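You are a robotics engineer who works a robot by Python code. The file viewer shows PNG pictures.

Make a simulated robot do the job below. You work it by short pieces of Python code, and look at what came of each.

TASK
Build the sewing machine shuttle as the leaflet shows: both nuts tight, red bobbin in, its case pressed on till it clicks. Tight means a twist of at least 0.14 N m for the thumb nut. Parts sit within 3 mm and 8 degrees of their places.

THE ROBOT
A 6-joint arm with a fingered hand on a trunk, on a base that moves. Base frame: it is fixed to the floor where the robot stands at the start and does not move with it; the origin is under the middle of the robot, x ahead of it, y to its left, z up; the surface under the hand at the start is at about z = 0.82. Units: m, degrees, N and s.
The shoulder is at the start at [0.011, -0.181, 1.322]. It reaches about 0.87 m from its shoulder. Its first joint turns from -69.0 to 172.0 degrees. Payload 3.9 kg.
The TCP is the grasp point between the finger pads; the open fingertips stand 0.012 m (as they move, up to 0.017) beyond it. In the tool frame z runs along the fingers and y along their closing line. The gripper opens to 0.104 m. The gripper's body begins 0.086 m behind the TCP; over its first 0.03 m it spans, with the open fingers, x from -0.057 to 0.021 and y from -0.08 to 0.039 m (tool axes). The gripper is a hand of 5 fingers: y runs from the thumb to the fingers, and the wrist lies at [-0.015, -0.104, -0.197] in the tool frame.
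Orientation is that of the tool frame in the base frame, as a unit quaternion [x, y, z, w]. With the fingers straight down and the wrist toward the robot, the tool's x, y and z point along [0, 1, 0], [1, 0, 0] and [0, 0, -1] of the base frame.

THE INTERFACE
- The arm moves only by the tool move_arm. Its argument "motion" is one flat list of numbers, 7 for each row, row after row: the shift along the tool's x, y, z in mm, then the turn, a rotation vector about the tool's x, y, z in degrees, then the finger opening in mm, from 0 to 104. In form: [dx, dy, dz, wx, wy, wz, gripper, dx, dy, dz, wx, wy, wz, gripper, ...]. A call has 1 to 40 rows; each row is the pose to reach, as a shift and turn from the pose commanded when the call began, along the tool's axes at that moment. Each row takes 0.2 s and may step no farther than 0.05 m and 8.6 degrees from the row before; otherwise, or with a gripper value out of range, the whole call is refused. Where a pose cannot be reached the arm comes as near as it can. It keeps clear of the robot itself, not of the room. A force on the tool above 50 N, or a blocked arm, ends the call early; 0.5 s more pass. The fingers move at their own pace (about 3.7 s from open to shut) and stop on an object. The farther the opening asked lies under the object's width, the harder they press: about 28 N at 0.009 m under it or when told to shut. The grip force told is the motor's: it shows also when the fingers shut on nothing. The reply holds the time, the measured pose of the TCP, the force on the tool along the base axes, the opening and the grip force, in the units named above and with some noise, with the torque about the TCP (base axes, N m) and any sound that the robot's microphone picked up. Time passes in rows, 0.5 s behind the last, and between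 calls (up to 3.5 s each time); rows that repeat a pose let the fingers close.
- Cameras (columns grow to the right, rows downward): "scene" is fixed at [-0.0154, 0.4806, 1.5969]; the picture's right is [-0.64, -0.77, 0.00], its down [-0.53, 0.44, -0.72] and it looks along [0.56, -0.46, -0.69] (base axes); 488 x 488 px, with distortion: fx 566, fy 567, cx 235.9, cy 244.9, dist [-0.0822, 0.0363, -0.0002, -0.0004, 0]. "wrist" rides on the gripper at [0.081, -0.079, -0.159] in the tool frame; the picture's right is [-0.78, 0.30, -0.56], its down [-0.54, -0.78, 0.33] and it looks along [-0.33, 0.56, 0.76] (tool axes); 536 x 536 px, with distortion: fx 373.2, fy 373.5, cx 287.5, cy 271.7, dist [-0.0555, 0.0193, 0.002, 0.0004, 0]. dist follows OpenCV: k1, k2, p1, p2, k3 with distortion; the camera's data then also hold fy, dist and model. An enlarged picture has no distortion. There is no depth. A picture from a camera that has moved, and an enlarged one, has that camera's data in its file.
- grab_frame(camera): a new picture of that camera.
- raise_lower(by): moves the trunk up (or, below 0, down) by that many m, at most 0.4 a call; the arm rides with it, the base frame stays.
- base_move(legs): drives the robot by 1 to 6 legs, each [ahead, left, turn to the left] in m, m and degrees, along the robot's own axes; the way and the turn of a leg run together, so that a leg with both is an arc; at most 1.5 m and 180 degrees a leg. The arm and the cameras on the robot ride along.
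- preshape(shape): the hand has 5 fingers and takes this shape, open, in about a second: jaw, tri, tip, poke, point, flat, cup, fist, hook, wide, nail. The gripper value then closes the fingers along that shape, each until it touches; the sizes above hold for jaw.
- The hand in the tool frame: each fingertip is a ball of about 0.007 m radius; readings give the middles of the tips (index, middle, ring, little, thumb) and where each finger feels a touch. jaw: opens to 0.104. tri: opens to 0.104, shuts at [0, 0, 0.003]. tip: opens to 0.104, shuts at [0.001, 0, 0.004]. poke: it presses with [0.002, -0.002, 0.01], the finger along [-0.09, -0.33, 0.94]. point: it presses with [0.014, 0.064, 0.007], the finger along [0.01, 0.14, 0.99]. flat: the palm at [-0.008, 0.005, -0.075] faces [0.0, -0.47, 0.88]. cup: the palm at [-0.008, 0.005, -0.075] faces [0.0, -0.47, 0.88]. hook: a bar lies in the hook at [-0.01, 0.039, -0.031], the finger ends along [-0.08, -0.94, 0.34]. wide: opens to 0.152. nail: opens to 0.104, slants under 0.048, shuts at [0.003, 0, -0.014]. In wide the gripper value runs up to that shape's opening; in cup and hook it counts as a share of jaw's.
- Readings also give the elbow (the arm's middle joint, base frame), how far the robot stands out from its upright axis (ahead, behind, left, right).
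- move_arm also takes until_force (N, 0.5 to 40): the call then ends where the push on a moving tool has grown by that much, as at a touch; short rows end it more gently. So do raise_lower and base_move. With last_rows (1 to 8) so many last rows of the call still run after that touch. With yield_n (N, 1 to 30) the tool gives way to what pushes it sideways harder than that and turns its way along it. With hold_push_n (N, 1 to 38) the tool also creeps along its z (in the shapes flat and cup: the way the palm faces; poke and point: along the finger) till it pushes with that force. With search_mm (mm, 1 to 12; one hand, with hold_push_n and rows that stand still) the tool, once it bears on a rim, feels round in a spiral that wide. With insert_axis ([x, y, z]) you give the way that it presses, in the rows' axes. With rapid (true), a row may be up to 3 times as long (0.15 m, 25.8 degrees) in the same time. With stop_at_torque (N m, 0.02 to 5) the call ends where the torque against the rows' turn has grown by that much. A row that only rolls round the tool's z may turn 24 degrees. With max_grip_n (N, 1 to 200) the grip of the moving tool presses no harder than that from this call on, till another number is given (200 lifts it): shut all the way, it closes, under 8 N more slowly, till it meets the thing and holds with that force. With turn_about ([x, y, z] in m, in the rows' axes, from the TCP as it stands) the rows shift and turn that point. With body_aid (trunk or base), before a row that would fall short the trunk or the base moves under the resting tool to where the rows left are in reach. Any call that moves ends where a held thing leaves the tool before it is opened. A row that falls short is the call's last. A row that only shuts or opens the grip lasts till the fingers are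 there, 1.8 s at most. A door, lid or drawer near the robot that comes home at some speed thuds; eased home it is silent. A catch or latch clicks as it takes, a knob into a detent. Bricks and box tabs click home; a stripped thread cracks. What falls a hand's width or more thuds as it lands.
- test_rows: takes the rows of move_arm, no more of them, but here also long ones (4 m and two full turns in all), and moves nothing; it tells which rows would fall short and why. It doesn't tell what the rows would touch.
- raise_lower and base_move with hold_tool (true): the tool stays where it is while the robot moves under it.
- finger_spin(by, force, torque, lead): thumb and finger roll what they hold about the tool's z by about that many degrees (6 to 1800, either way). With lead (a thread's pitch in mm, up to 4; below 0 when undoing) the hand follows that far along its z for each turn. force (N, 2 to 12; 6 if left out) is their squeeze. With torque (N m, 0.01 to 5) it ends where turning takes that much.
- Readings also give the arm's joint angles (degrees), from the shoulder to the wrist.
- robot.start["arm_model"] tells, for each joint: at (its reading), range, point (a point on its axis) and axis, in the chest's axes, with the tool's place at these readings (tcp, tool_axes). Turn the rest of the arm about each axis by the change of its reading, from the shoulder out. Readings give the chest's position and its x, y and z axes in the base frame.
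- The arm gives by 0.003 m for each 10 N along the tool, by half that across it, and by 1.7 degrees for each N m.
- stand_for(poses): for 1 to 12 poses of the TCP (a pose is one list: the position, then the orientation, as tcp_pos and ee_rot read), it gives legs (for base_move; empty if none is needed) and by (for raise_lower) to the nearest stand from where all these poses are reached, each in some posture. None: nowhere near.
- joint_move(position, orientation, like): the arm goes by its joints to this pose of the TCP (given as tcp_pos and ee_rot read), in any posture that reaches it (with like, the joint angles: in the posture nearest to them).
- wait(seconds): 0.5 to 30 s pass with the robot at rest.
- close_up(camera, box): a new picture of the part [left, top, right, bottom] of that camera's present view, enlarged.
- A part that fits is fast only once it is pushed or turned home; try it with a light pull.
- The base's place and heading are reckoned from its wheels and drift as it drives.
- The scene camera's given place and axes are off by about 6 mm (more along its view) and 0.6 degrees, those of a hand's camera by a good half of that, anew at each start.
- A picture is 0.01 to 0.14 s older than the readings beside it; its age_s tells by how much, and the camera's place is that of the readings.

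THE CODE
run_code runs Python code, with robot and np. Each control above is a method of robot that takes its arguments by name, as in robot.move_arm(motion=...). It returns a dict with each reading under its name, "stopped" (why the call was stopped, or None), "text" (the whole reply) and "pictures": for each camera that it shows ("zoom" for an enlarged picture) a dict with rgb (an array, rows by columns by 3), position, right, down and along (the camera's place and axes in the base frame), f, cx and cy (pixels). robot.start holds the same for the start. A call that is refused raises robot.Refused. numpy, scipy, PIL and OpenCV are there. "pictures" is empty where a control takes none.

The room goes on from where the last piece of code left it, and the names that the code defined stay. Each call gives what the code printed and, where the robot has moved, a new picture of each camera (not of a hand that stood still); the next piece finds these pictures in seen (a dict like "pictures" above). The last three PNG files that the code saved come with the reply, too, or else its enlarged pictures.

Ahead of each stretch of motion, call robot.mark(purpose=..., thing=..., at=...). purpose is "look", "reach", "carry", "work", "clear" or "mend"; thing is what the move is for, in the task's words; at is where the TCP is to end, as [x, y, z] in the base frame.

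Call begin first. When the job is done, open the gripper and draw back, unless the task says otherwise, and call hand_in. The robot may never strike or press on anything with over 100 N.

Request:
begin()

```text
The code runs in /workdir/runs/start0.
t: 0.0
tcp_pos: [0.599, -0.121, 1.095]
ee_rot: [0.707, 0.707, 0.0, -0.002]
wrist_force: [0.0, -1.0, -0.8]
torque: [0.01, -0.02, 0.0]
grip_width: 0.1039
gripper_force: 0.1
shape: jaw
fingertips: [[0.0058, 0.0582, 0.0032], [-0.011, 0.0591, 0.0047], [-0.0279, 0.0587, -0.0003], [-0.0431, 0.0571, -0.0188], [-0.0001, -0.0589, 0.002]]
joint angles: [43.2, -17.3, 0.0, 89.2, -17.3, -95.2, 0.2]
elbow: [0.2474, -0.0831, 1.1106]
trunk travel left (down, up): [-0.424, 0.033]
robot x, y, heading: [-0.0033, -0.0024, 0.1]
stands out: [0.674, 0.301, 0.289, 0.284]
chest position: [-0.0269, -0.0021, 1.3204]
chest axes: [[1.0, 0.0, -0.0052], [0.0, 1.0, 0.0013], [0.0052, -0.0013, 1.0]]
at 0 s; pictures: scene, wrist
```

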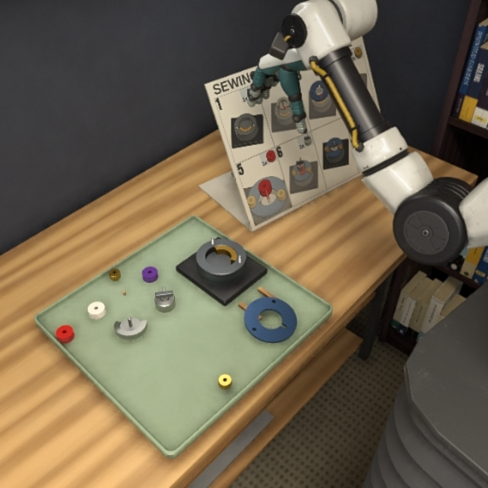

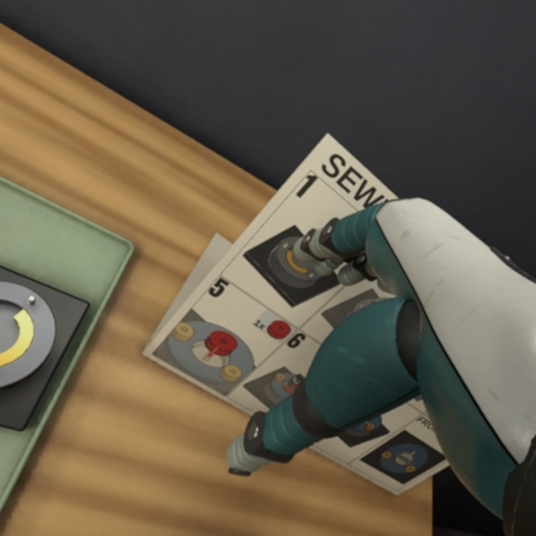

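```python
from PIL import Image
import cv2
def save(p,name):
    Image.fromarray(np.asarray(p['rgb']).astype(np.uint8)).save(name)
print(robot.start.keys())
print(robot.start['arm_model'])
r=robot.close_up(camera='scene',box=[195,40,395,240]); save(r['pictures']['zoom'],'a.png'); print(r['text'])
print({k:v for k,v in r['pictures']['zoom'].items() if k!='rgb'}, r['pictures']['zoom']['rgb'].shape)
r=robot.close_up(camera='scene',box=[160,210,320,370]); save(r['pictures']['zoom'],'b.png')
r=robot.close_up(camera='scene',box=[40,230,200,390]); save(r['pictures']['zoom'],'c.png')
```

```text
dict_keys(['stopped', 'text', 't', 'tcp_pos', 'ee_rot', 'wrist_force', 'torque', 'grip_width', 'gripper_force', 'shape', 'fingertips', 'joint angles', 'elbow', 'trunk travel left (down, up)', 'robot x, y, heading', 'stands out', 'chest position', 'chest axes', 'pictures', 'arm_model'])
{'at': [43.22, -17.3, 0.0, 89.16, -17.28, -95.17, 0.24], 'range': [[-66.0, 170.0], [-23.0, 147.0], [0.0, 0.0], [2.0, 144.0], [-164.0, 164.0], [-115.0, 115.0], [-172.0, 172.0]], 'point': [[0.038, -0.1099, 0.0012], [0.038, -0.1796, 0.0013], [0.103, -0.1502, -0.0677], [0.2764, -0.0815, -0.2083], [0.3672, -0.0721, -0.1638], [0.5193, -0.1328, -0.0244], [0.5527, -0.1329, -0.0681]], 'axis': [[0.0, -1.0, 0.0013], [-0.7277, -0.0009, -0.6858], [0.0, 0.0, 0.0], [0.2039, -0.9551, -0.2151], [0.7373, 0.0052, 0.6756], [0.0034, -1.0, 0.004], [0.6064, -0.0011, -0.7952]], 'slides': [False, False, False, False, False, False, False], 'tcp': [0.6249, -0.1181, -0.221], 'tool_axes': [[0.0, 1.0, -0.0014], [1.0, 0.0, 0.0057], [0.0057, -0.0014, -1.0]]}
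2.40 times; it has an f, cx and cy of its own
{'position': array([-0.0154,  0.4806,  1.5969]), 'right': array([-0.6356, -0.772 ,  0.    ]), 'down': array([-0.5332,  0.439 , -0.7232]), 'along': array([ 0.5583, -0.4597, -0.6906]), 'f': 1360.3, 'cx': 99.1, 'cy': 499.6, 'age_s': 0.086} (488, 488, 3)
at 0 s; pictures: a.png, b.png, c.png
```

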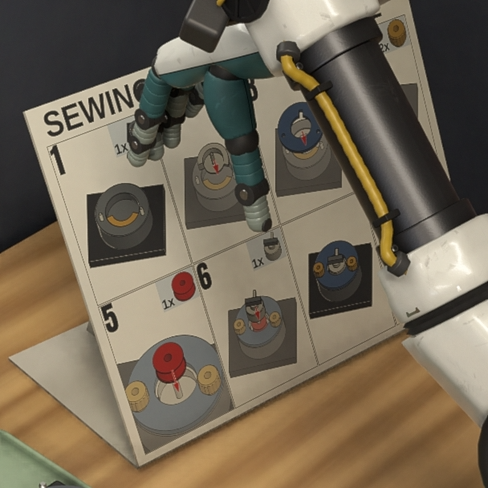

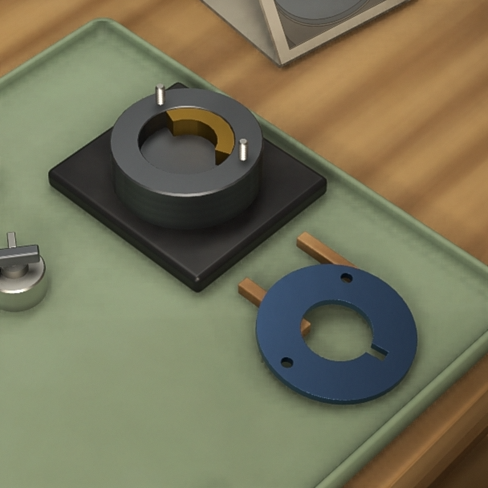

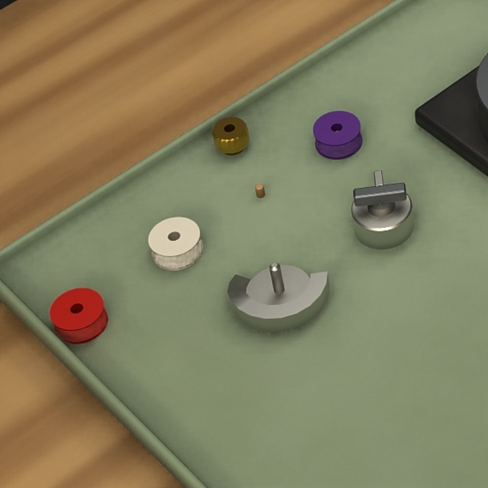

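```python
def zoom(cam,box,name=None,up=1):
    r=robot.close_up(camera=cam,box=[int(round(b)) for b in box]); p=r['pictures']['zoom']
    if name:
        im=Image.fromarray(np.asarray(p['rgb']).astype(np.uint8))
        if up!=1: im=im.resize((int(im.width*up),int(im.height*up)),Image.LANCZOS)
        im.save(name)
    return p
def tile(ps,name,cols=2):
    ims=[np.asarray(p['rgb']).astype(np.uint8) if isinstance(p,dict) else p for p in ps]
    h=max(i.shape[0] for i in ims); w=max(i.shape[1] for i in ims)
    rows=(len(ims)+cols-1)//cols
    o=np.zeros((rows*h,cols*w,3),np.uint8)
    for k,i in enumerate(ims):
        o[(k//cols)*h:(k//cols)*h+i.shape[0],(k%cols)*w:(k%cols)*w+i.shape[1]]=i
    Image.fromarray(o).save(name)
ps=[zoom('scene',b) for b in ([210,85,280,155],[255,80,325,150],[295,65,365,135],[330,30,400,100])]
tile(ps,'a.png')
ps=[zoom('scene',b) for b in ([232,150,302,220],[272,130,342,200],[305,115,375,185],[290,45,390,145])]
tile(ps,'b.png')
ps=[zoom('wrist',b) for b in ([230,200,350,320],[155,290,295,430],[235,340,335,440],[335,400,455,520])]
tile(ps,'c.png')
```

```text
at 0 s; pictures: a.png, b.png, c.png
```

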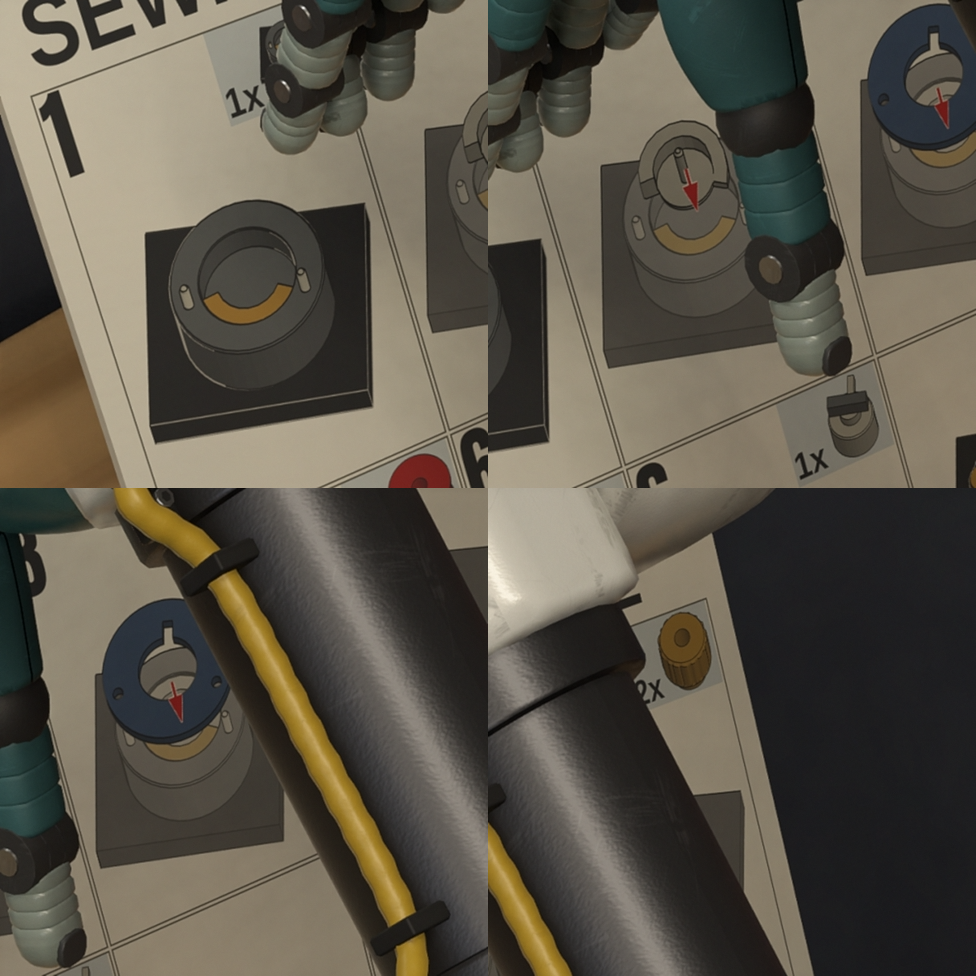

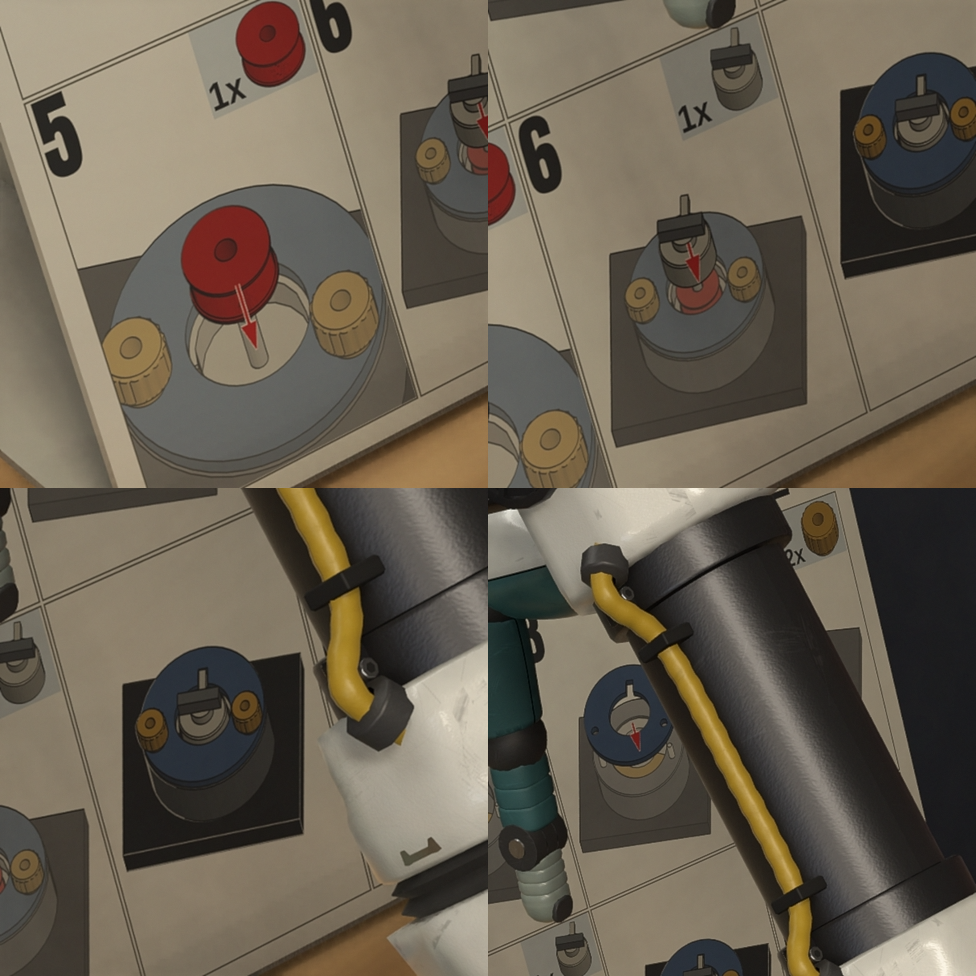

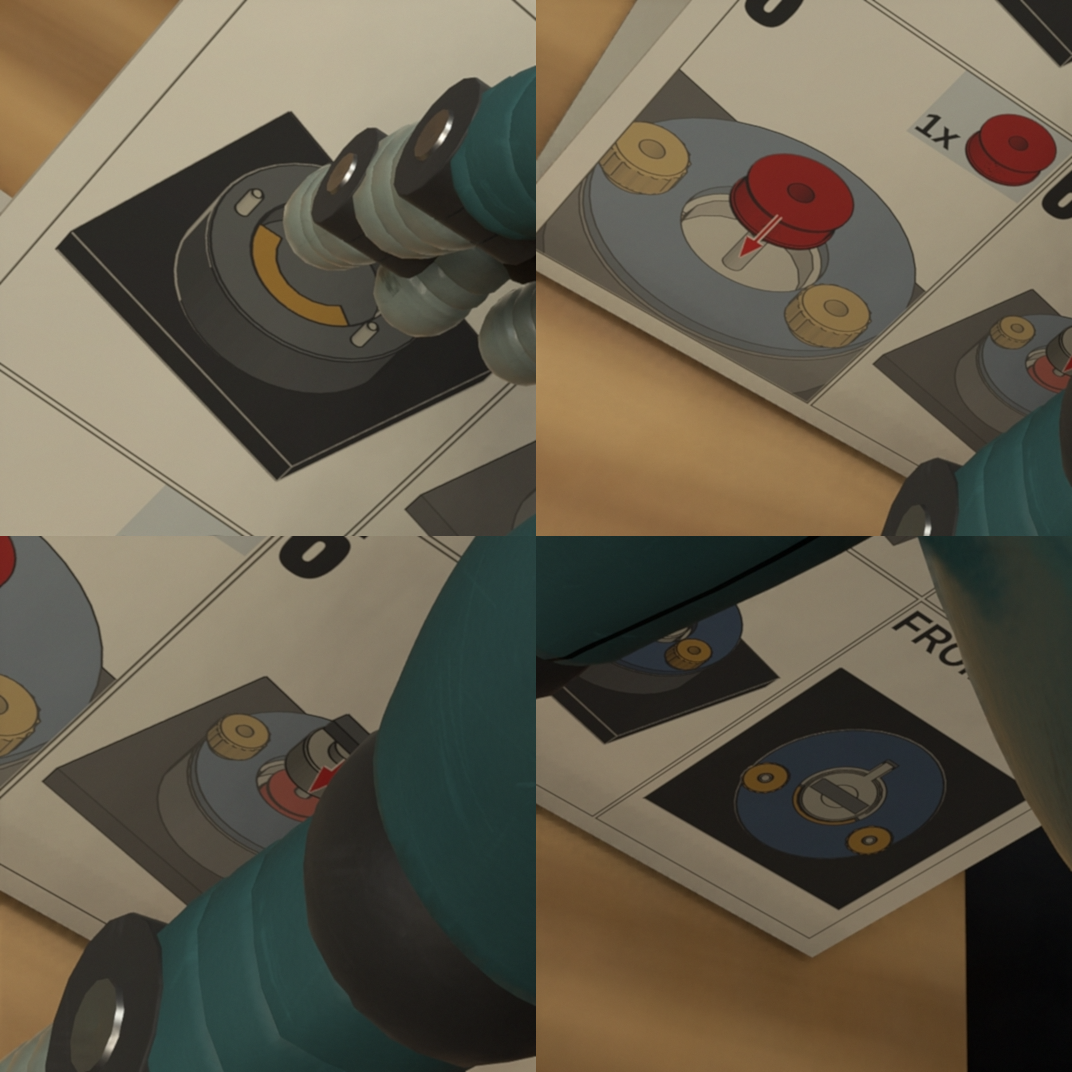

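```python
S0={}
def box(c,s): return [c[0]-s/2,c[1]-s/2,c[0]+s/2,c[1]+s/2]
for n,c,s in [('race',(221,262),70),('ring',(268,316),70),('hook',(131,326),50),('case',(165,299),40),('red',(65,333),40),('nut1',(115,274),40),('nut2',(225,381),40),('pin',(124,293),40)]:
    S0[n]=zoom('scene',box(c,s))
    print(n,S0[n]['f'],S0[n]['cx'],S0[n]['cy'],S0[n]['rgb'].shape)
def up(p,k=2): return cv2.resize(np.asarray(p['rgb']).astype(np.uint8),None,fx=k,fy=k,interpolation=cv2.INTER_CUBIC)
tile([S0[n] for n in ['race','ring','hook','case']],'a.png')
tile([S0[n] for n in ['red','nut1','nut2','pin']],'b.png')
Image.fromarray(up(robot.start['pictures']['scene'])).save('c.png')
```

```text
race 3942.0 348.1 124.8 (488, 488, 3)
ring 3927.5 20.2 -250.1 (488, 488, 3)
hook 5450.4 1258.9 -539.9 (488, 488, 3)
case 6862.6 1105.4 -412.3 (488, 488, 3)
red 6704.7 2286.8 -808.2 (488, 488, 3)
nut1 6818.8 1706.9 -108.1 (488, 488, 3)
nut2 6804.3 376.0 -1397.8 (488, 488, 3)
pin 6833.4 1600.2 -338.2 (488, 488, 3)
at 0 s; pictures: a.png, b.png, c.png
```

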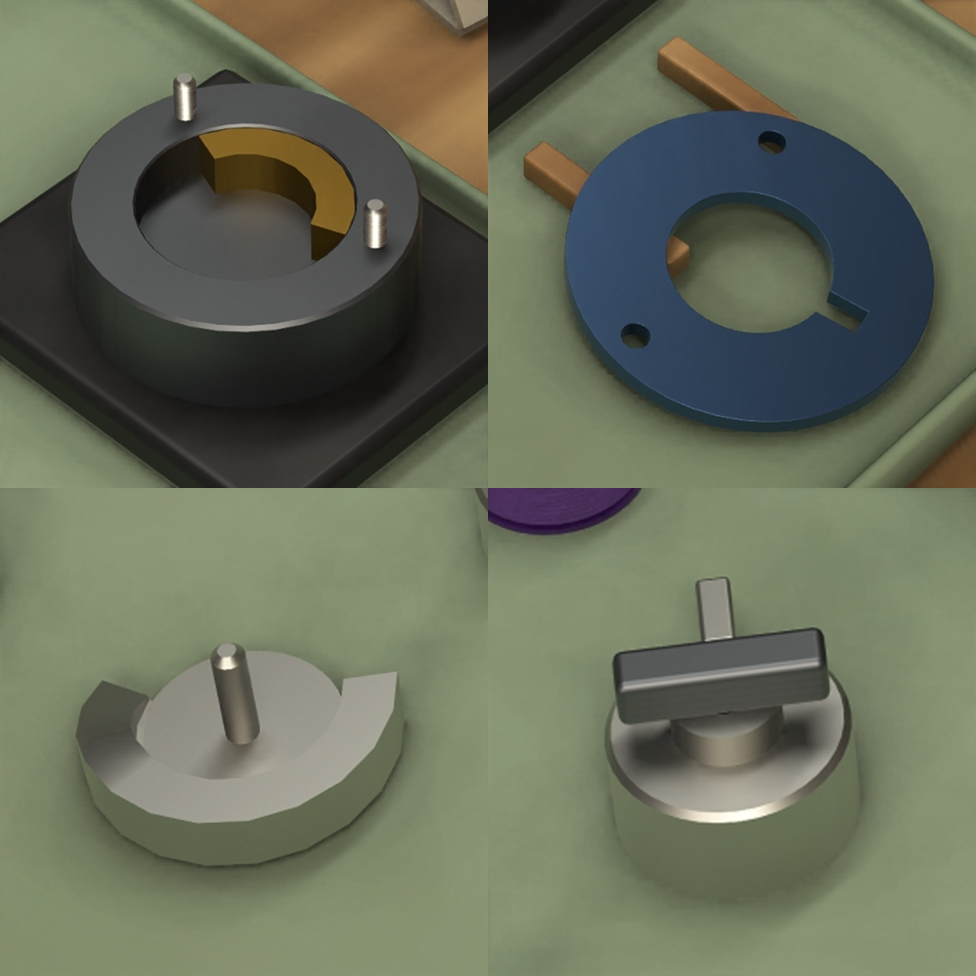

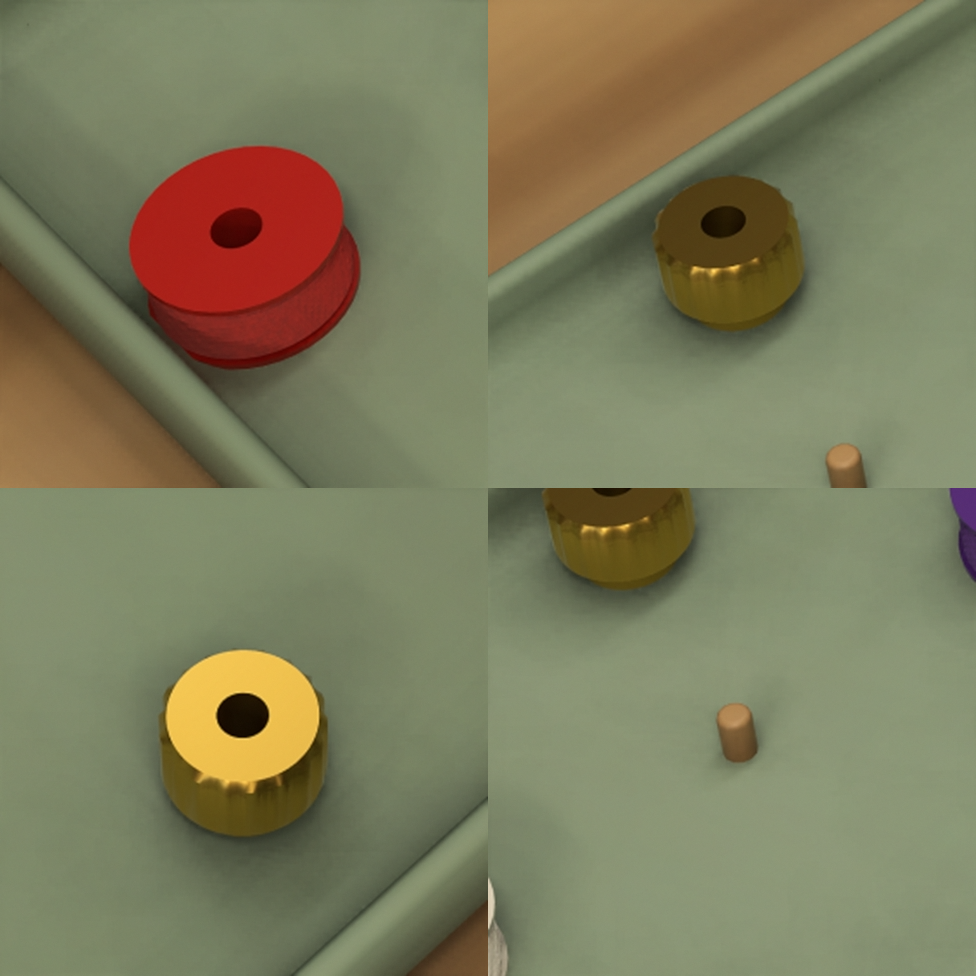

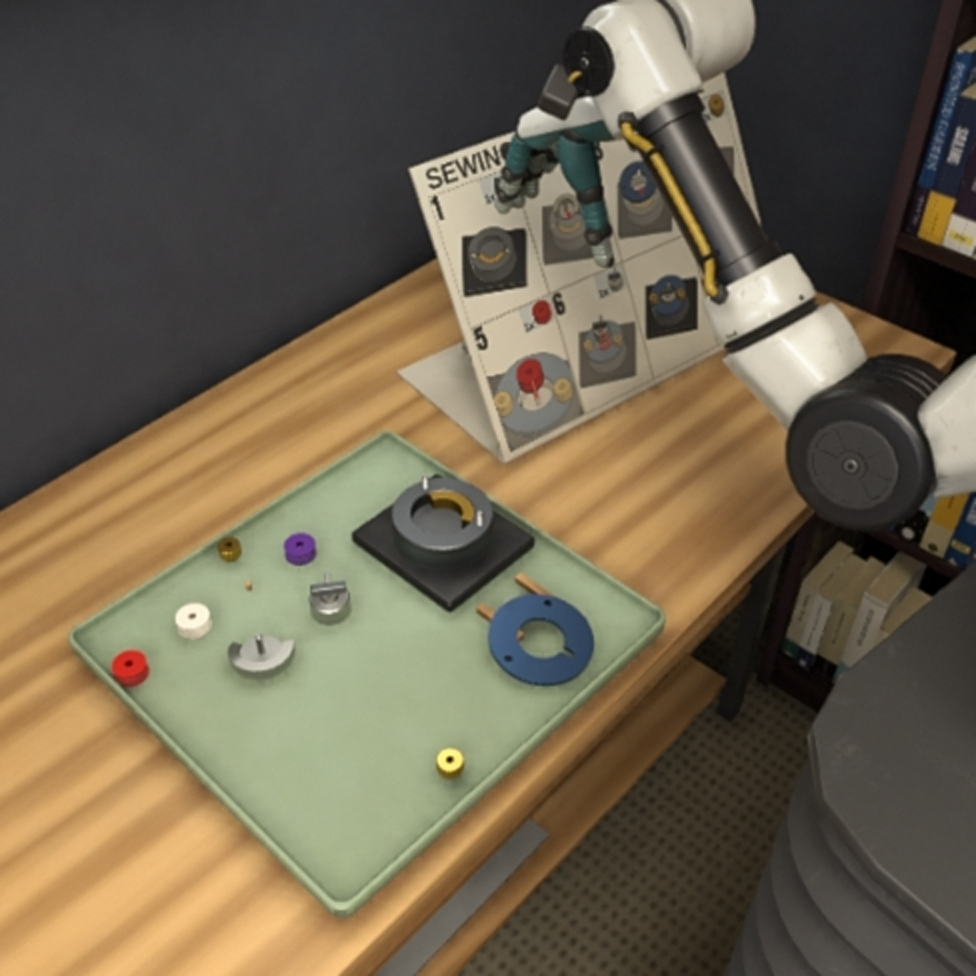

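```python
from scipy.spatial.transform import Rotation as Rot, Slerp
from scipy.optimize import least_squares
np.set_printoptions(precision=4,suppress=True,linewidth=160)
def ray(p,u,v):
    d=np.array(p['along'])+np.array(p['right'])*(u-p['cx'])/p['f']+np.array(p['down'])*(v-p['cy'])/p['f']
    return np.array(p['position']),d/np.linalg.norm(d)
def onz(p,u,v,z):
    o,d=ray(p,u,v); return o+d*(z-o[2])/d[2]
def proj(p,X):
    X=np.atleast_2d(X)-np.array(p['position'])
    zz=X@np.array(p['along'])
    return np.stack([p['cx']+p['f']*(X@np.array(p['right']))/zz,p['cy']+p['f']*(X@np.array(p['down']))/zz],1)
def tri(rays):
    A=np.zeros((3,3));b=np.zeros(3)
    for o,d in rays:
        M=np.eye(3)-np.outer(d,d);A+=M;b+=M@o
    X=np.linalg.solve(A,b)
    return X,[np.linalg.norm(np.cross(X-o,d)) for o,d in rays]
W0=zoom('wrist',[0,250,190,440],'a.png',2)
W0b=zoom('wrist',[0,270,90,360],'b.png',2)
print({k:v for k,v in W0.items() if k!='rgb'})
print({k:v for k,v in robot.start['pictures']['wrist'].items() if k!='rgb'})
for n,uv,z in [('race',(246,203),0.86),('ring',(750-488,263),0.83),('hook',(241,735-488),0.826),('case',(728-488,725-488),0.84),('red',(236,228),0.835),('nut1',(723-488,221),0.835),('nut2',(243,715-488),0.835),('pin',(739-488,750-488),0.823)]:
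    X=onz(S0[n],*uv,z); print(n,X,'mm/px',1000*((X-S0[n]['position'])@S0[n]['along'])/S0[n]['f'])
```

```text
{'position': array([ 0.5205, -0.0392,  1.2522]), 'right': array([ 0.2968, -0.7771,  0.5549]), 'down': array([-0.7777, -0.534 , -0.3318]), 'along': array([ 0.5542, -0.333 , -0.7629]), 'f': 1004.2, 'cx': 799.4, 'cy': 65.6, 'age_s': 0.032}
{'position': array([ 0.5205, -0.0392,  1.2522]), 'right': array([ 0.2968, -0.7771,  0.5549]), 'down': array([-0.7777, -0.534 , -0.3318]), 'along': array([ 0.5542, -0.333 , -0.7629]), 'f': 373.2, 'cx': 287.5, 'cy': 271.7, 'fy': 373.5, 'dist': array([-0.0555,  0.0193,  0.002 ,  0.0004,  0.    ]), 'model': 'radial', 'age_s': 0.032}
race [0.5744 0.0301 0.86  ] mm/px 0.2651635191423859
ring [0.4237 0.0411 0.83  ] mm/px 0.24870522316487653
hook [0.5664 0.2361 0.826 ] mm/px 0.1778971678484211
case [0.571  0.1607 0.84  ] mm/px 0.14530101182776178
red [0.6211 0.3327 0.835 ] mm/px 0.1416169737308512
nut1 [0.688  0.1951 0.835 ] mm/px 0.15400142878194642
nut2 [0.3759 0.1807 0.835 ] mm/px 0.1296968634037259
pin [0.6383 0.2048 0.823 ] mm/px 0.15016924968019776
at 0 s; pictures: a.png, b.png
```

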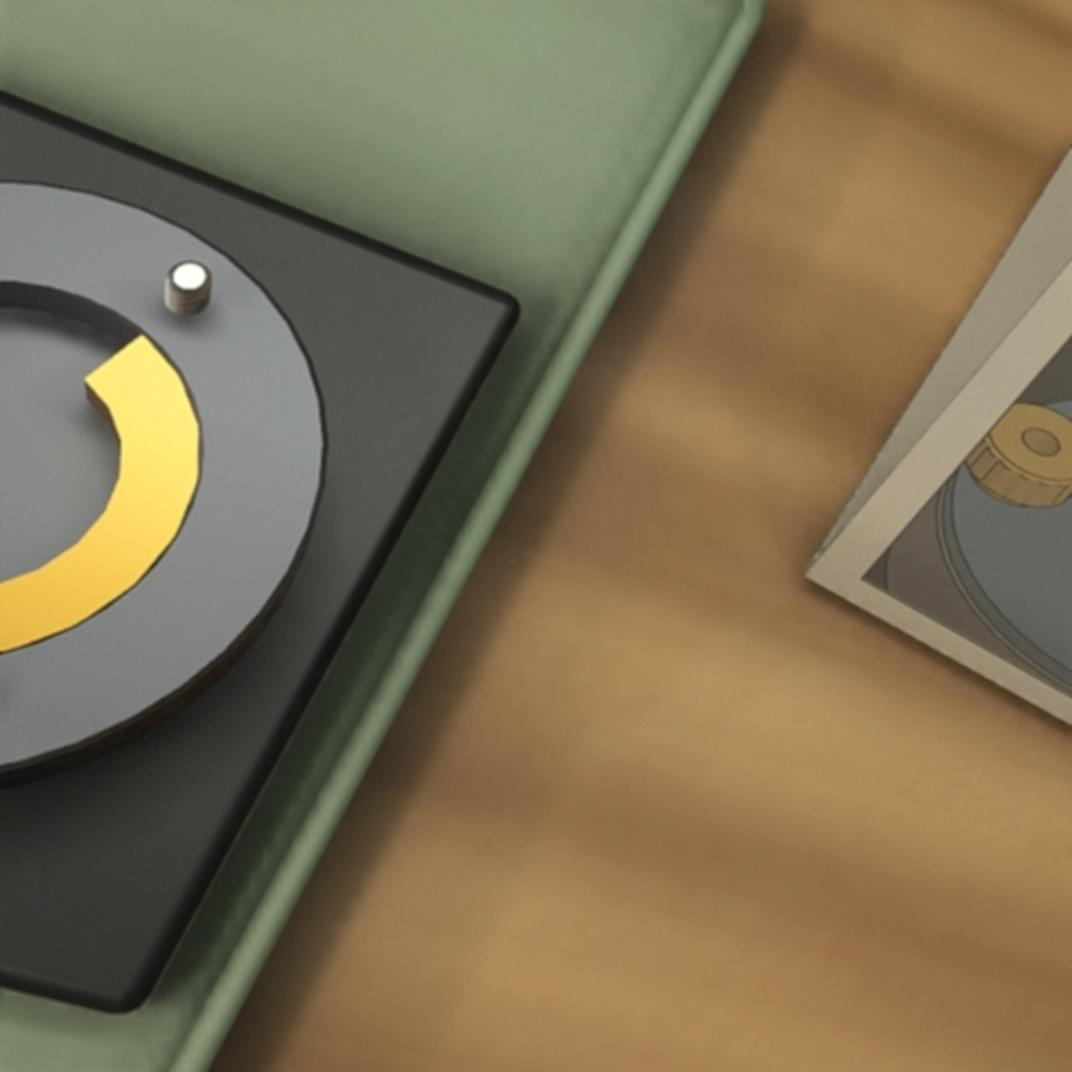

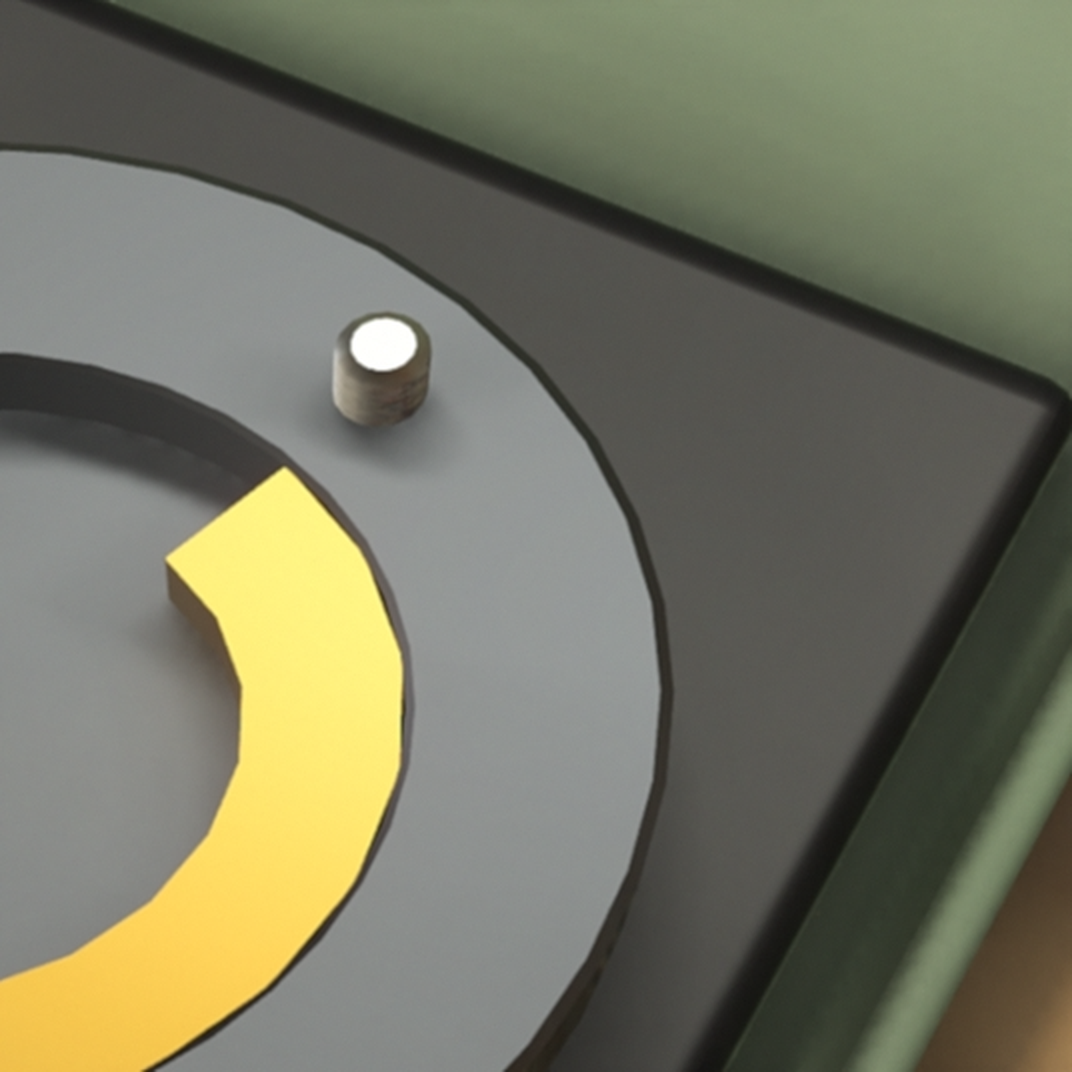

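```python
print({k:v for k,v in robot.start.items() if k not in('pictures','text','arm_model')})
print(tri([ray(S0['race'],184,78),ray(W0b,383/2,344/2)]))
print(tri([ray(S0['race'],199,136),ray(W0b,285/2,466/2)]))
print(tri([ray(S0['race'],215,159),ray(W0b,166/2,558/2)]))
def ang(v): return np.degrees(np.arctan2(v[1],v[0]))
zt=0.862
c=onz(S0['race'],246,201,zt)
for uv in [(185,116),(376,242),(199,136),(346,233)]:
    X=onz(S0['race'],*uv,zt); print('race',X,np.linalg.norm(X-c),ang(X-c))
c=onz(S0['ring'],750-488,261,0.83)
for uv in [(771-488,142),(635-488,335),(862-488,322)]:
    X=onz(S0['ring'],*uv,0.83); print('ring',X,np.linalg.norm(X-c),ang(X-c))
a=onz(S0['case'],713-488,578-488,0.85);b=onz(S0['case'],719-488,638-488,0.85);print('case',ang(a-b))
a=onz(S0['case'],616-488,656-488,0.85);b=onz(S0['case'],820-488,630-488,0.85);print('case bar',ang(a-b))
AM=robot.start['arm_model']
def fk(q,chest=None):
    R=np.eye(3);t=np.zeros(3)
    pts=[]
    for i in range(7):
        ax=np.array(AM['axis'][i]);p=np.array(AM['point'][i])
        pts.append(R@p+t)
        if np.linalg.norm(ax)<0.5: continue
        Ri=Rot.from_rotvec(ax/np.linalg.norm(ax)*np.radians(q[i]-AM['at'][i])).as_matrix()
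        t=R@(p-Ri@p)+t;R=R@Ri
    P=R@np.array(AM['tcp'])+t; Rt=R@np.array(AM['tool_axes']).T
    cp,ca=chest if chest is not None else (np.array(robot.start['chest position']),np.array(robot.start['chest axes']).T)
    return cp+ca@P,ca@Rt,[cp+ca@p for p in pts]
def Rz(psi):
    c,s=np.cos(np.radians(psi)),np.sin(np.radians(psi))
    return np.array([[-s,c,0],[c,s,0],[0,0,-1.]]).T
idx=[0,1,3,4,5,6]
lo=np.array([AM['range'][i][0] for i in idx]);hi=np.array([AM['range'][i][1] for i in idx])
def ik(P,R,q0,chest=None):
    def f(x):
        q=np.zeros(7);q[idx]=x;p,r,_=fk(q,chest)
        return np.r_[(p-P)*1000,np.degrees(Rot.from_matrix(r@R.T).as_rotvec())*3]
    s=least_squares(f,np.clip(np.array(q0)[idx],lo+.01,hi-.01),bounds=(lo,hi))
    q=np.zeros(7);q[idx]=s.x
    return q,np.linalg.norm(s.fun)
q0=robot.start['joint angles']
print(fk(q0)[:2])
for dz in [0,-0.1]:
  ch=(np.array(robot.start['chest position'])+[0,0,dz],np.array(robot.start['chest axes']).T)
  for n,P in [('race',[.574,.03,.87]),('ring',[.424,.041,.83]),('hook',[.566,.236,.845]),('case',[.571,.161,.85]),('red',[.621,.333,.835]),('nut1',[.688,.195,.835]),('nut2',[.376,.181,.835])]:
    out=[]
    for sgn in (1,-1):
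        q=q0
        for psi in range(30,sgn*181,sgn*15):
            q,e=ik(np.array(P),Rz(psi),q,ch); out.append((psi,e))
    print(dz,n,sorted(set(p for p,e in out if e<1)))
```

```text
{'stopped': None, 't': 0.0, 'tcp_pos': [0.599, -0.121, 1.095], 'ee_rot': [0.707, 0.707, 0.0, -0.002], 'wrist_force': [0.0, -1.0, -0.8], 'torque': [0.01, -0.02, 0.0], 'grip_width': 0.1039, 'gripper_force': 0.1, 'shape': 'jaw', 'fingertips': [[0.0058, 0.0582, 0.0032], [-0.011, 0.0591, 0.0047], [-0.0279, 0.0587, -0.0003], [-0.0431, 0.0571, -0.0188], [-0.0001, -0.0589, 0.002]], 'joint angles': [43.2, -17.3, 0.0, 89.2, -17.3, -95.2, 0.2], 'elbow': [0.2474, -0.0831, 1.1106], 'trunk travel left (down, up)': [-0.424, 0.033], 'robot x, y, heading': [-0.0033, -0.0024, 0.1], 'stands out': [0.674, 0.301, 0.289, 0.284], 'chest position': [-0.0269, -0.0021, 1.3204], 'chest axes': [[1.0, 0.0, -0.0052], [0.0, 1.0, 0.0013], [0.0052, -0.0013, 1.0]]}
(array([0.6156, 0.018 , 0.8682]), [np.float64(0.0005796435853382786), np.float64(0.0005796435853383049)])
(array([0.6074, 0.0198, 0.8537]), [np.float64(0.0004772159421036768), np.float64(0.0004772159421036017)])
(array([0.5974, 0.0221, 0.8539]), [np.float64(0.0004942282736798002), np.float64(0.0004942282736799743)])
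race [0.6094 0.0233 0.862 ] 0.036858007548689904 -11.795481696401621
race [0.5398 0.014  0.862 ] 0.03754782227501431 -153.40205727629993
race [0.6009 0.0252 0.862 ] 0.028080466012795357 -11.62382260536618
race [0.5473 0.018  0.862 ] 0.02902316447906038 -153.70963589689038
ring [0.4496 0.0106 0.83  ] 0.039464044528725546 -49.83717287326994
ring [0.4249 0.0779 0.83  ] 0.03717527409780264 88.88318184528464
ring [0.3925 0.0323 0.83  ] 0.03275106358251683 -165.07622027943785
case -29.97855279651322
case bar 60.32494678433483
(array([ 0.5967, -0.1201,  1.096 ]), array([[-0.0002,  1.    ,  0.0003],
       [ 1.    ,  0.0002, -0.0006],
       [-0.0006,  0.0003, -1.    ]]))
0 race [45, 60, 75, 90]
0 ring [105, 120]
0 hook []
0 case []
0 red []
0 nut1 []
0 nut2 []
-0.1 race [60, 75, 90, 105]
-0.1 ring []
-0.1 hook []
-0.1 case []
-0.1 red []
-0.1 nut1 []
-0.1 nut2 []
at 0 s; pictures: none, as the robot has not moved
```

```python
def quat(R): return list(Rot.from_matrix(R).as_quat())
def pose(P,psi): return [float(x) for x in list(P)+quat(Rz(psi))]
SP=robot.start['pictures']['scene']
def undist(p,u,v):
    K=np.array([[p['f'],0,p['cx']],[0,p['fy'],p['cy']],[0,0,1]])
    x=cv2.undistortPoints(np.array([[[u,v]]],float),K,np.array(p['dist']))[0,0]
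    return p['cx']+p['f']*x[0],p['cy']+p['f']*x[1]
for n,uv,z in [('edge',(812,505),.82),('edge',(320,970),.82),('leg',(728,716),0),('tray',(74,636),.83),('tray',(388,434),.83),('tray',(663,620),.83),('tray',(342,910),.83),('leaf',(505,460),.82),('leaf',(400,373),.82),('leaf',(725,355),.82),('shelf',(725,680),.15),('shelf',(420,975),.15),('back',(0,508),.82)]:
    print(n,onz(SP,*undist(SP,uv[0]/2,uv[1]/2),z))
race=[.574,.03,.87]
poses=[pose([.566,.236,.845],55),pose(race,5),pose([.424,.041,.83],90),pose(race,-10),pose([.688,.195,.835],30),pose([.376,.181,.835],30),pose([.621,.333,.835],0),pose([.571,.161,.85],-30),pose(race,97)]
print(robot.stand_for(poses=poses)['text'])
for p in poses: print(p[:3],robot.stand_for(poses=[p])['text'])
zoom('scene',[150,230,408,488],'a.png',2);zoom('scene',[280,280,488,488],'b.png',2);
```

```text
edge [ 0.3824 -0.2821  0.82  ]
edge [0.3069 0.352  0.82  ]
leg [ 0.5694 -0.5653  0.    ]
tray [0.6828 0.3553 0.83  ]
tray [ 0.7241 -0.016   0.83  ]
tray [ 0.3702 -0.0545  0.83  ]
tray [0.3291 0.3167 0.83  ]
leaf [ 0.6251 -0.0907  0.82  ]
leaf [ 0.8089 -0.0944  0.82  ]
leaf [ 0.6006 -0.4012  0.82  ]
shelf [ 0.5635 -0.5154  0.15  ]
shelf [0.4977 0.1446 0.15  ]
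back [0.8894 0.3406 0.82  ]
legs: [[0.0, 0.15, 0.0], [0.0, 0.0, 30.0]]
by: -0.1
[0.566, 0.236, 0.845] legs: [[0.075, 0.15, 0.0], [0.0, 0.0, 15.0]]
by: 0.0
[0.574, 0.03, 0.87] legs: [[0.0, 0.075, 0.0], [0.0, 0.0, 15.0]]
by: 0.0
[0.424, 0.041, 0.83] legs: []
by: -0.1
[0.574, 0.03, 0.87] legs: [[0.0, 0.0, 15.0]]
by: -0.1
[0.688, 0.195, 0.835] legs: [[0.075, 0.15, 0.0], [0.0, 0.0, 15.0]]
by: -0.1
[0.376, 0.181, 0.835] legs: [[-0.075, 0.225, 0.0]]
by: 0.0
[0.621, 0.333, 0.835] legs: [[0.075, 0.15, 0.0], [0.0, 0.0, 30.0]]
by: -0.1
[0.571, 0.161, 0.85] legs: [[0.0, 0.15, 0.0], [0.0, 0.0, 15.0]]
by: -0.1
[0.574, 0.03, 0.87] legs: [[0.15, 0.0, 0.0]]
by: 0.0
at 0 s; pictures: scene, wrist, a.png, b.png
```

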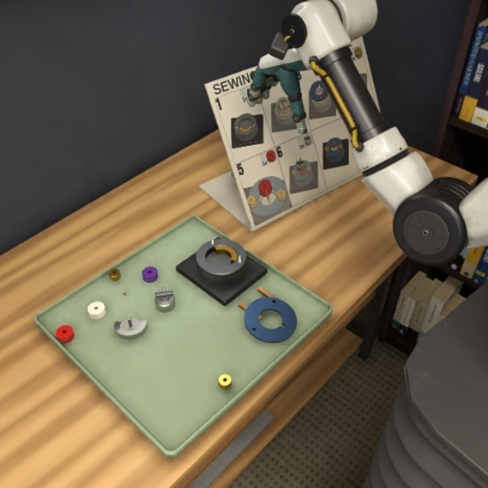

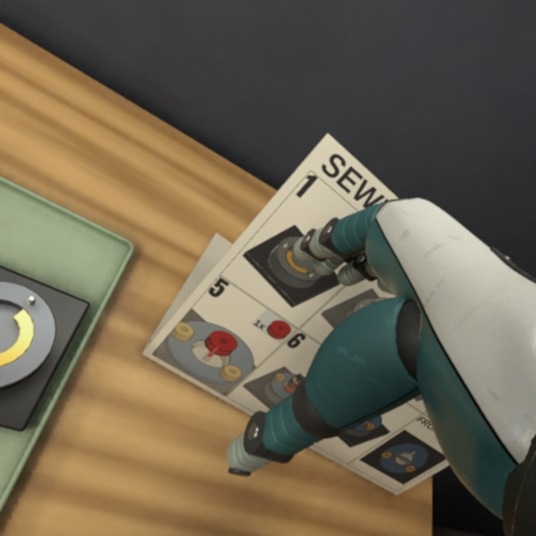

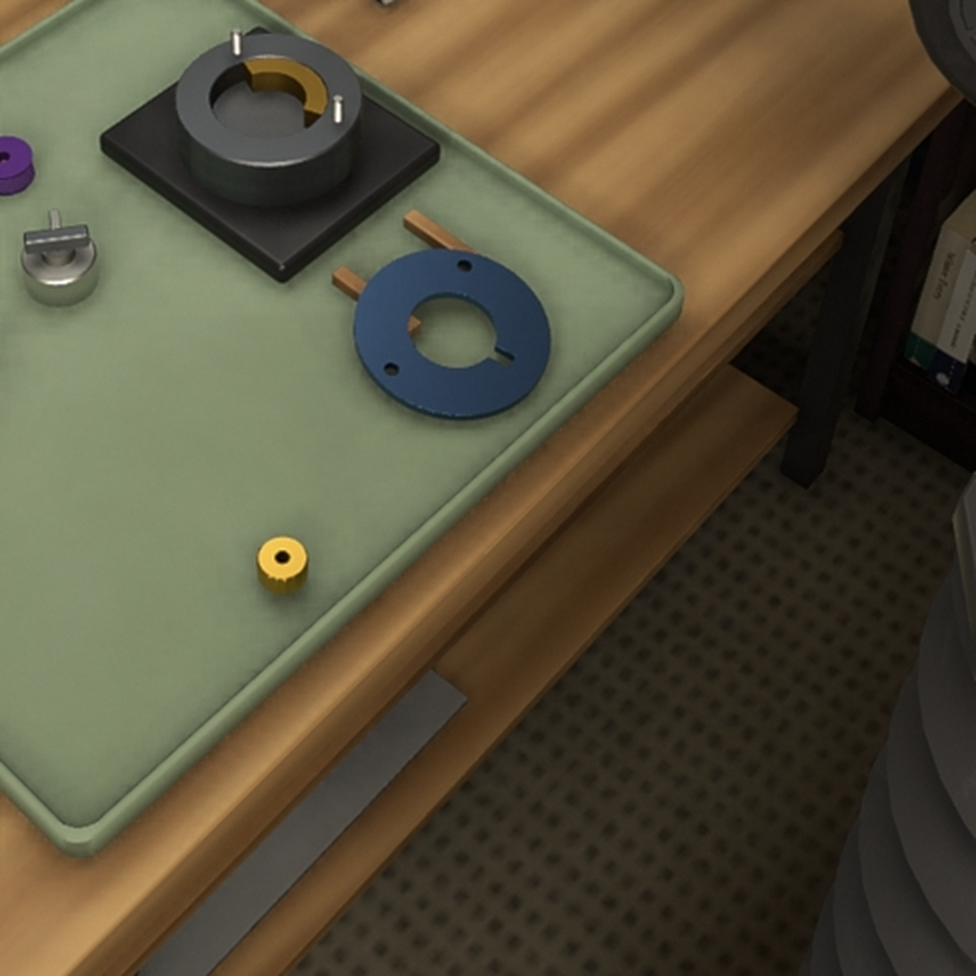

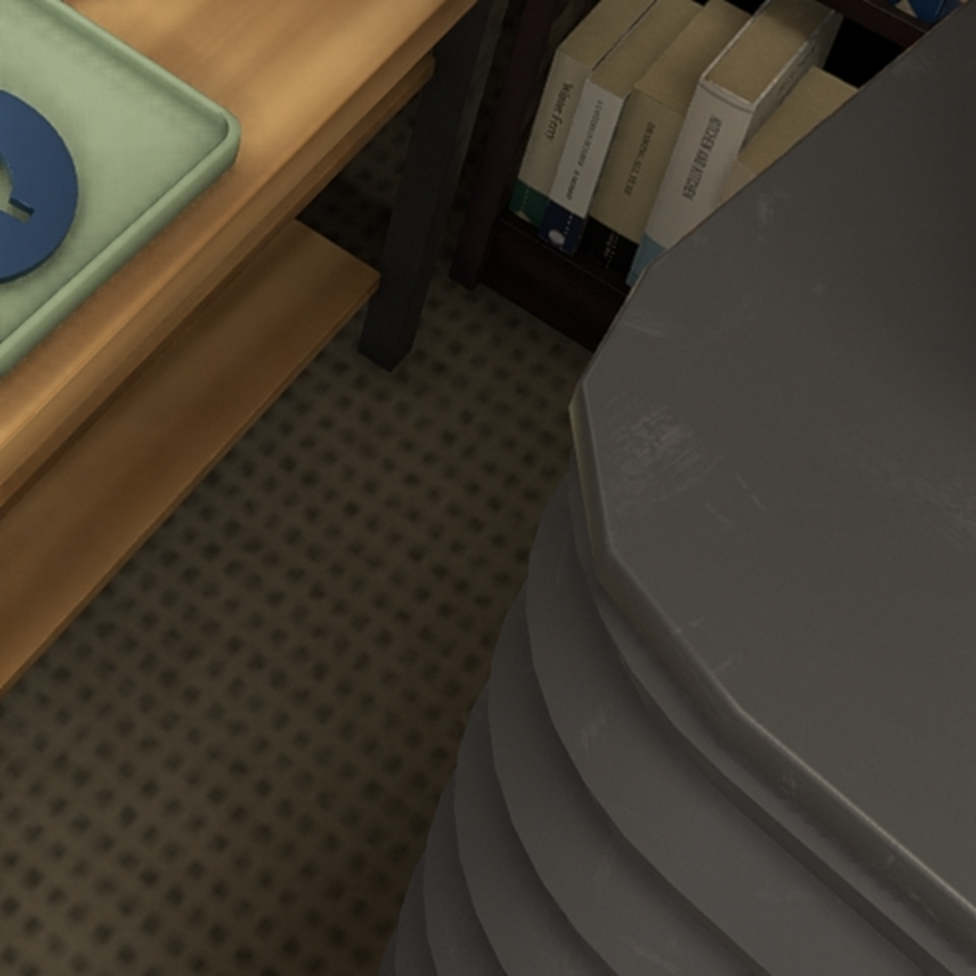

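```python
AX=[np.array(a)/max(np.linalg.norm(a),1e-9) for a in AM['axis']];PT=[np.array(p) for p in AM['point']]
TA=Rot.from_matrix(np.array(AM['tool_axes']).T).as_matrix()
def rod(a,t):
    K=np.array([[0,-a[2],a[1]],[a[2],0,-a[0]],[-a[1],a[0],0]]);return np.eye(3)+np.sin(t)*K+(1-np.cos(t))*K@K
def fkj(q,chest):
    cp,ca=chest;R=ca.copy();t=cp.copy();ps=[];as_=[]
    for i in idx:
        ps.append(R@PT[i]+t);as_.append(R@AX[i])
        Ri=rod(AX[i],np.radians(q[i]-AM['at'][i]));t=R@(PT[i]-Ri@PT[i])+t;R=R@Ri
    P=R@np.array(AM['tcp'])+t;ps=np.array(ps);as_=np.array(as_)
    return P,R@TA,np.vstack([np.cross(as_,P-ps).T,as_.T*0.2]),ps
def ikf(P,R,q0,chest):
    q=np.array(q0,float)
    for it in range(25):
        p,r,J,ps=fkj(q,chest)
        e=np.r_[P-p,0.2*Rot.from_matrix(R@r.T).as_rotvec()]
        if np.linalg.norm(e)<1e-4: break
        d=np.degrees(np.linalg.solve(J.T@J+1e-5*np.eye(6),J.T@e));d*=min(1,20/np.abs(d).max())
        q[idx]+=d; q[3]=max(q[3],8)
    ok=np.linalg.norm(e)<1e-3
    m=np.minimum(q[idx]-lo,hi-q[idx]); m[2]=min(q[3]-20,144-q[3])
    return q,(m.min() if ok else -99)
def chest_at(x,y,h,dz):
    Rh=rod(np.array([0,0,1.]),np.radians(h))
    return (np.array([x,y,1.3204+dz])+Rh@np.array([-0.0236,0,0]),Rh@np.array(robot.start['chest axes']).T)
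race=[.576,.028,.87]
tasks=[('hook',[.566,.236,.845],65),('race',race,15),('ring',[.424,.041,.83],95),('race',race,-5),('nut1',[.688,.195,.83],30),('nut2',[.376,.181,.83],60),('red',[.621,.333,.83],10),('case',[.571,.161,.85],-30),('race',race,97),('raceup',[.576,.028,.95],97),('raceup',[.576,.028,.95],-5),('ringup',[.424,.041,.93],95),('nut2up',[.376,.181,.92],60),('caseup',[.571,.161,.93],-30)]
res=[]
import time;t0=time.time()
for x in (-0.05,0,0.04):
 for y in (0.1,0.15,0.2,0.25):
  for h in (20,30,40,50):
   for dz in (-0.05,-0.1,-0.15,-0.2):
    ch=chest_at(x,y,h,dz)
    ms=[ikf(np.array(P),Rz(ps),[30,0,0,60,0,-60,0],ch)[1] for n,P,ps in tasks]
    res.append((min(ms),x,y,h,dz,tasks[int(np.argmin(ms))][0]))
res.sort(reverse=True)
for r_ in res[:30]: print(r_)
print(time.time()-t0)
```

```text
(np.float64(10.534606618193635), -0.05, 0.15, 30, -0.05, 'nut2up')
(np.float64(6.7360590100769855), -0.05, 0.2, 20, -0.05, 'raceup')
(np.float64(6.195176790965633), -0.05, 0.25, 20, -0.05, 'raceup')
(np.float64(5.577820168911494), 0, 0.2, 20, -0.05, 'red')
(np.float64(3.8196158647498777), -0.05, 0.1, 30, -0.1, 'nut2up')
(np.float64(1.982525818407595), -0.05, 0.2, 20, -0.1, 'raceup')
(np.float64(1.4433161189459298), -0.05, 0.25, 20, -0.1, 'raceup')
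(np.float64(0.9500186338963488), -0.05, 0.15, 20, -0.1, 'nut2up')
(np.float64(0.746107744583302), 0, 0.1, 30, -0.05, 'nut2up')
(np.float64(0.021198898499228847), 0, 0.15, 20, -0.05, 'nut2up')
(np.float64(-1.5132397085538365), -0.05, 0.1, 30, -0.05, 'red')
(np.float64(-2.1050102201919856), 0, 0.2, 20, -0.1, 'nut2up')
(np.float64(-2.7231192000168), 0, 0.15, 20, -0.1, 'nut2up')
(np.float64(-3.2667597247372697), -0.05, 0.25, 20, -0.15, 'raceup')
(np.float64(-5.492605528949575), -0.05, 0.1, 20, -0.15, 'nut2up')
(np.float64(-5.751594993435418), -0.05, 0.2, 20, -0.15, 'nut2up')
(np.float64(-6.024656492115781), -0.05, 0.1, 30, -0.15, 'nut2up')
(np.float64(-8.022137727758022), -0.05, 0.25, 20, -0.2, 'raceup')
(np.float64(-8.318050661959674), -0.05, 0.15, 20, -0.15, 'nut2up')
(np.float64(-9.897662247183), 0.04, 0.15, 20, -0.05, 'nut2up')
(np.float64(-11.074676717798923), -0.05, 0.1, 20, -0.2, 'nut2up')
(np.float64(-11.616138564554873), 0, 0.15, 20, -0.15, 'nut2up')
(np.float64(-12.664436305276524), 0, 0.1, 20, -0.05, 'nut2up')
(np.float64(-13.736949349347299), -0.05, 0.2, 20, -0.2, 'nut2up')
(np.float64(-13.876599111399145), 0.04, 0.15, 20, -0.1, 'nut2up')
(np.float64(-15.361718495739325), -0.05, 0.1, 30, -0.2, 'nut2up')
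(np.float64(-16.123093519822007), 0, 0.1, 20, -0.1, 'nut2up')
(np.float64(-16.232006558276993), 0.04, 0.15, 20, -0.15, 'nut2up')
(np.float64(-17.050053974436196), -0.05, 0.15, 20, -0.2, 'nut2up')
(np.float64(-18.311487473234905), 0, 0.1, 20, -0.15, 'nut2up')
7.2277374267578125
at 0 s; pictures: none, as the robot has not moved
```

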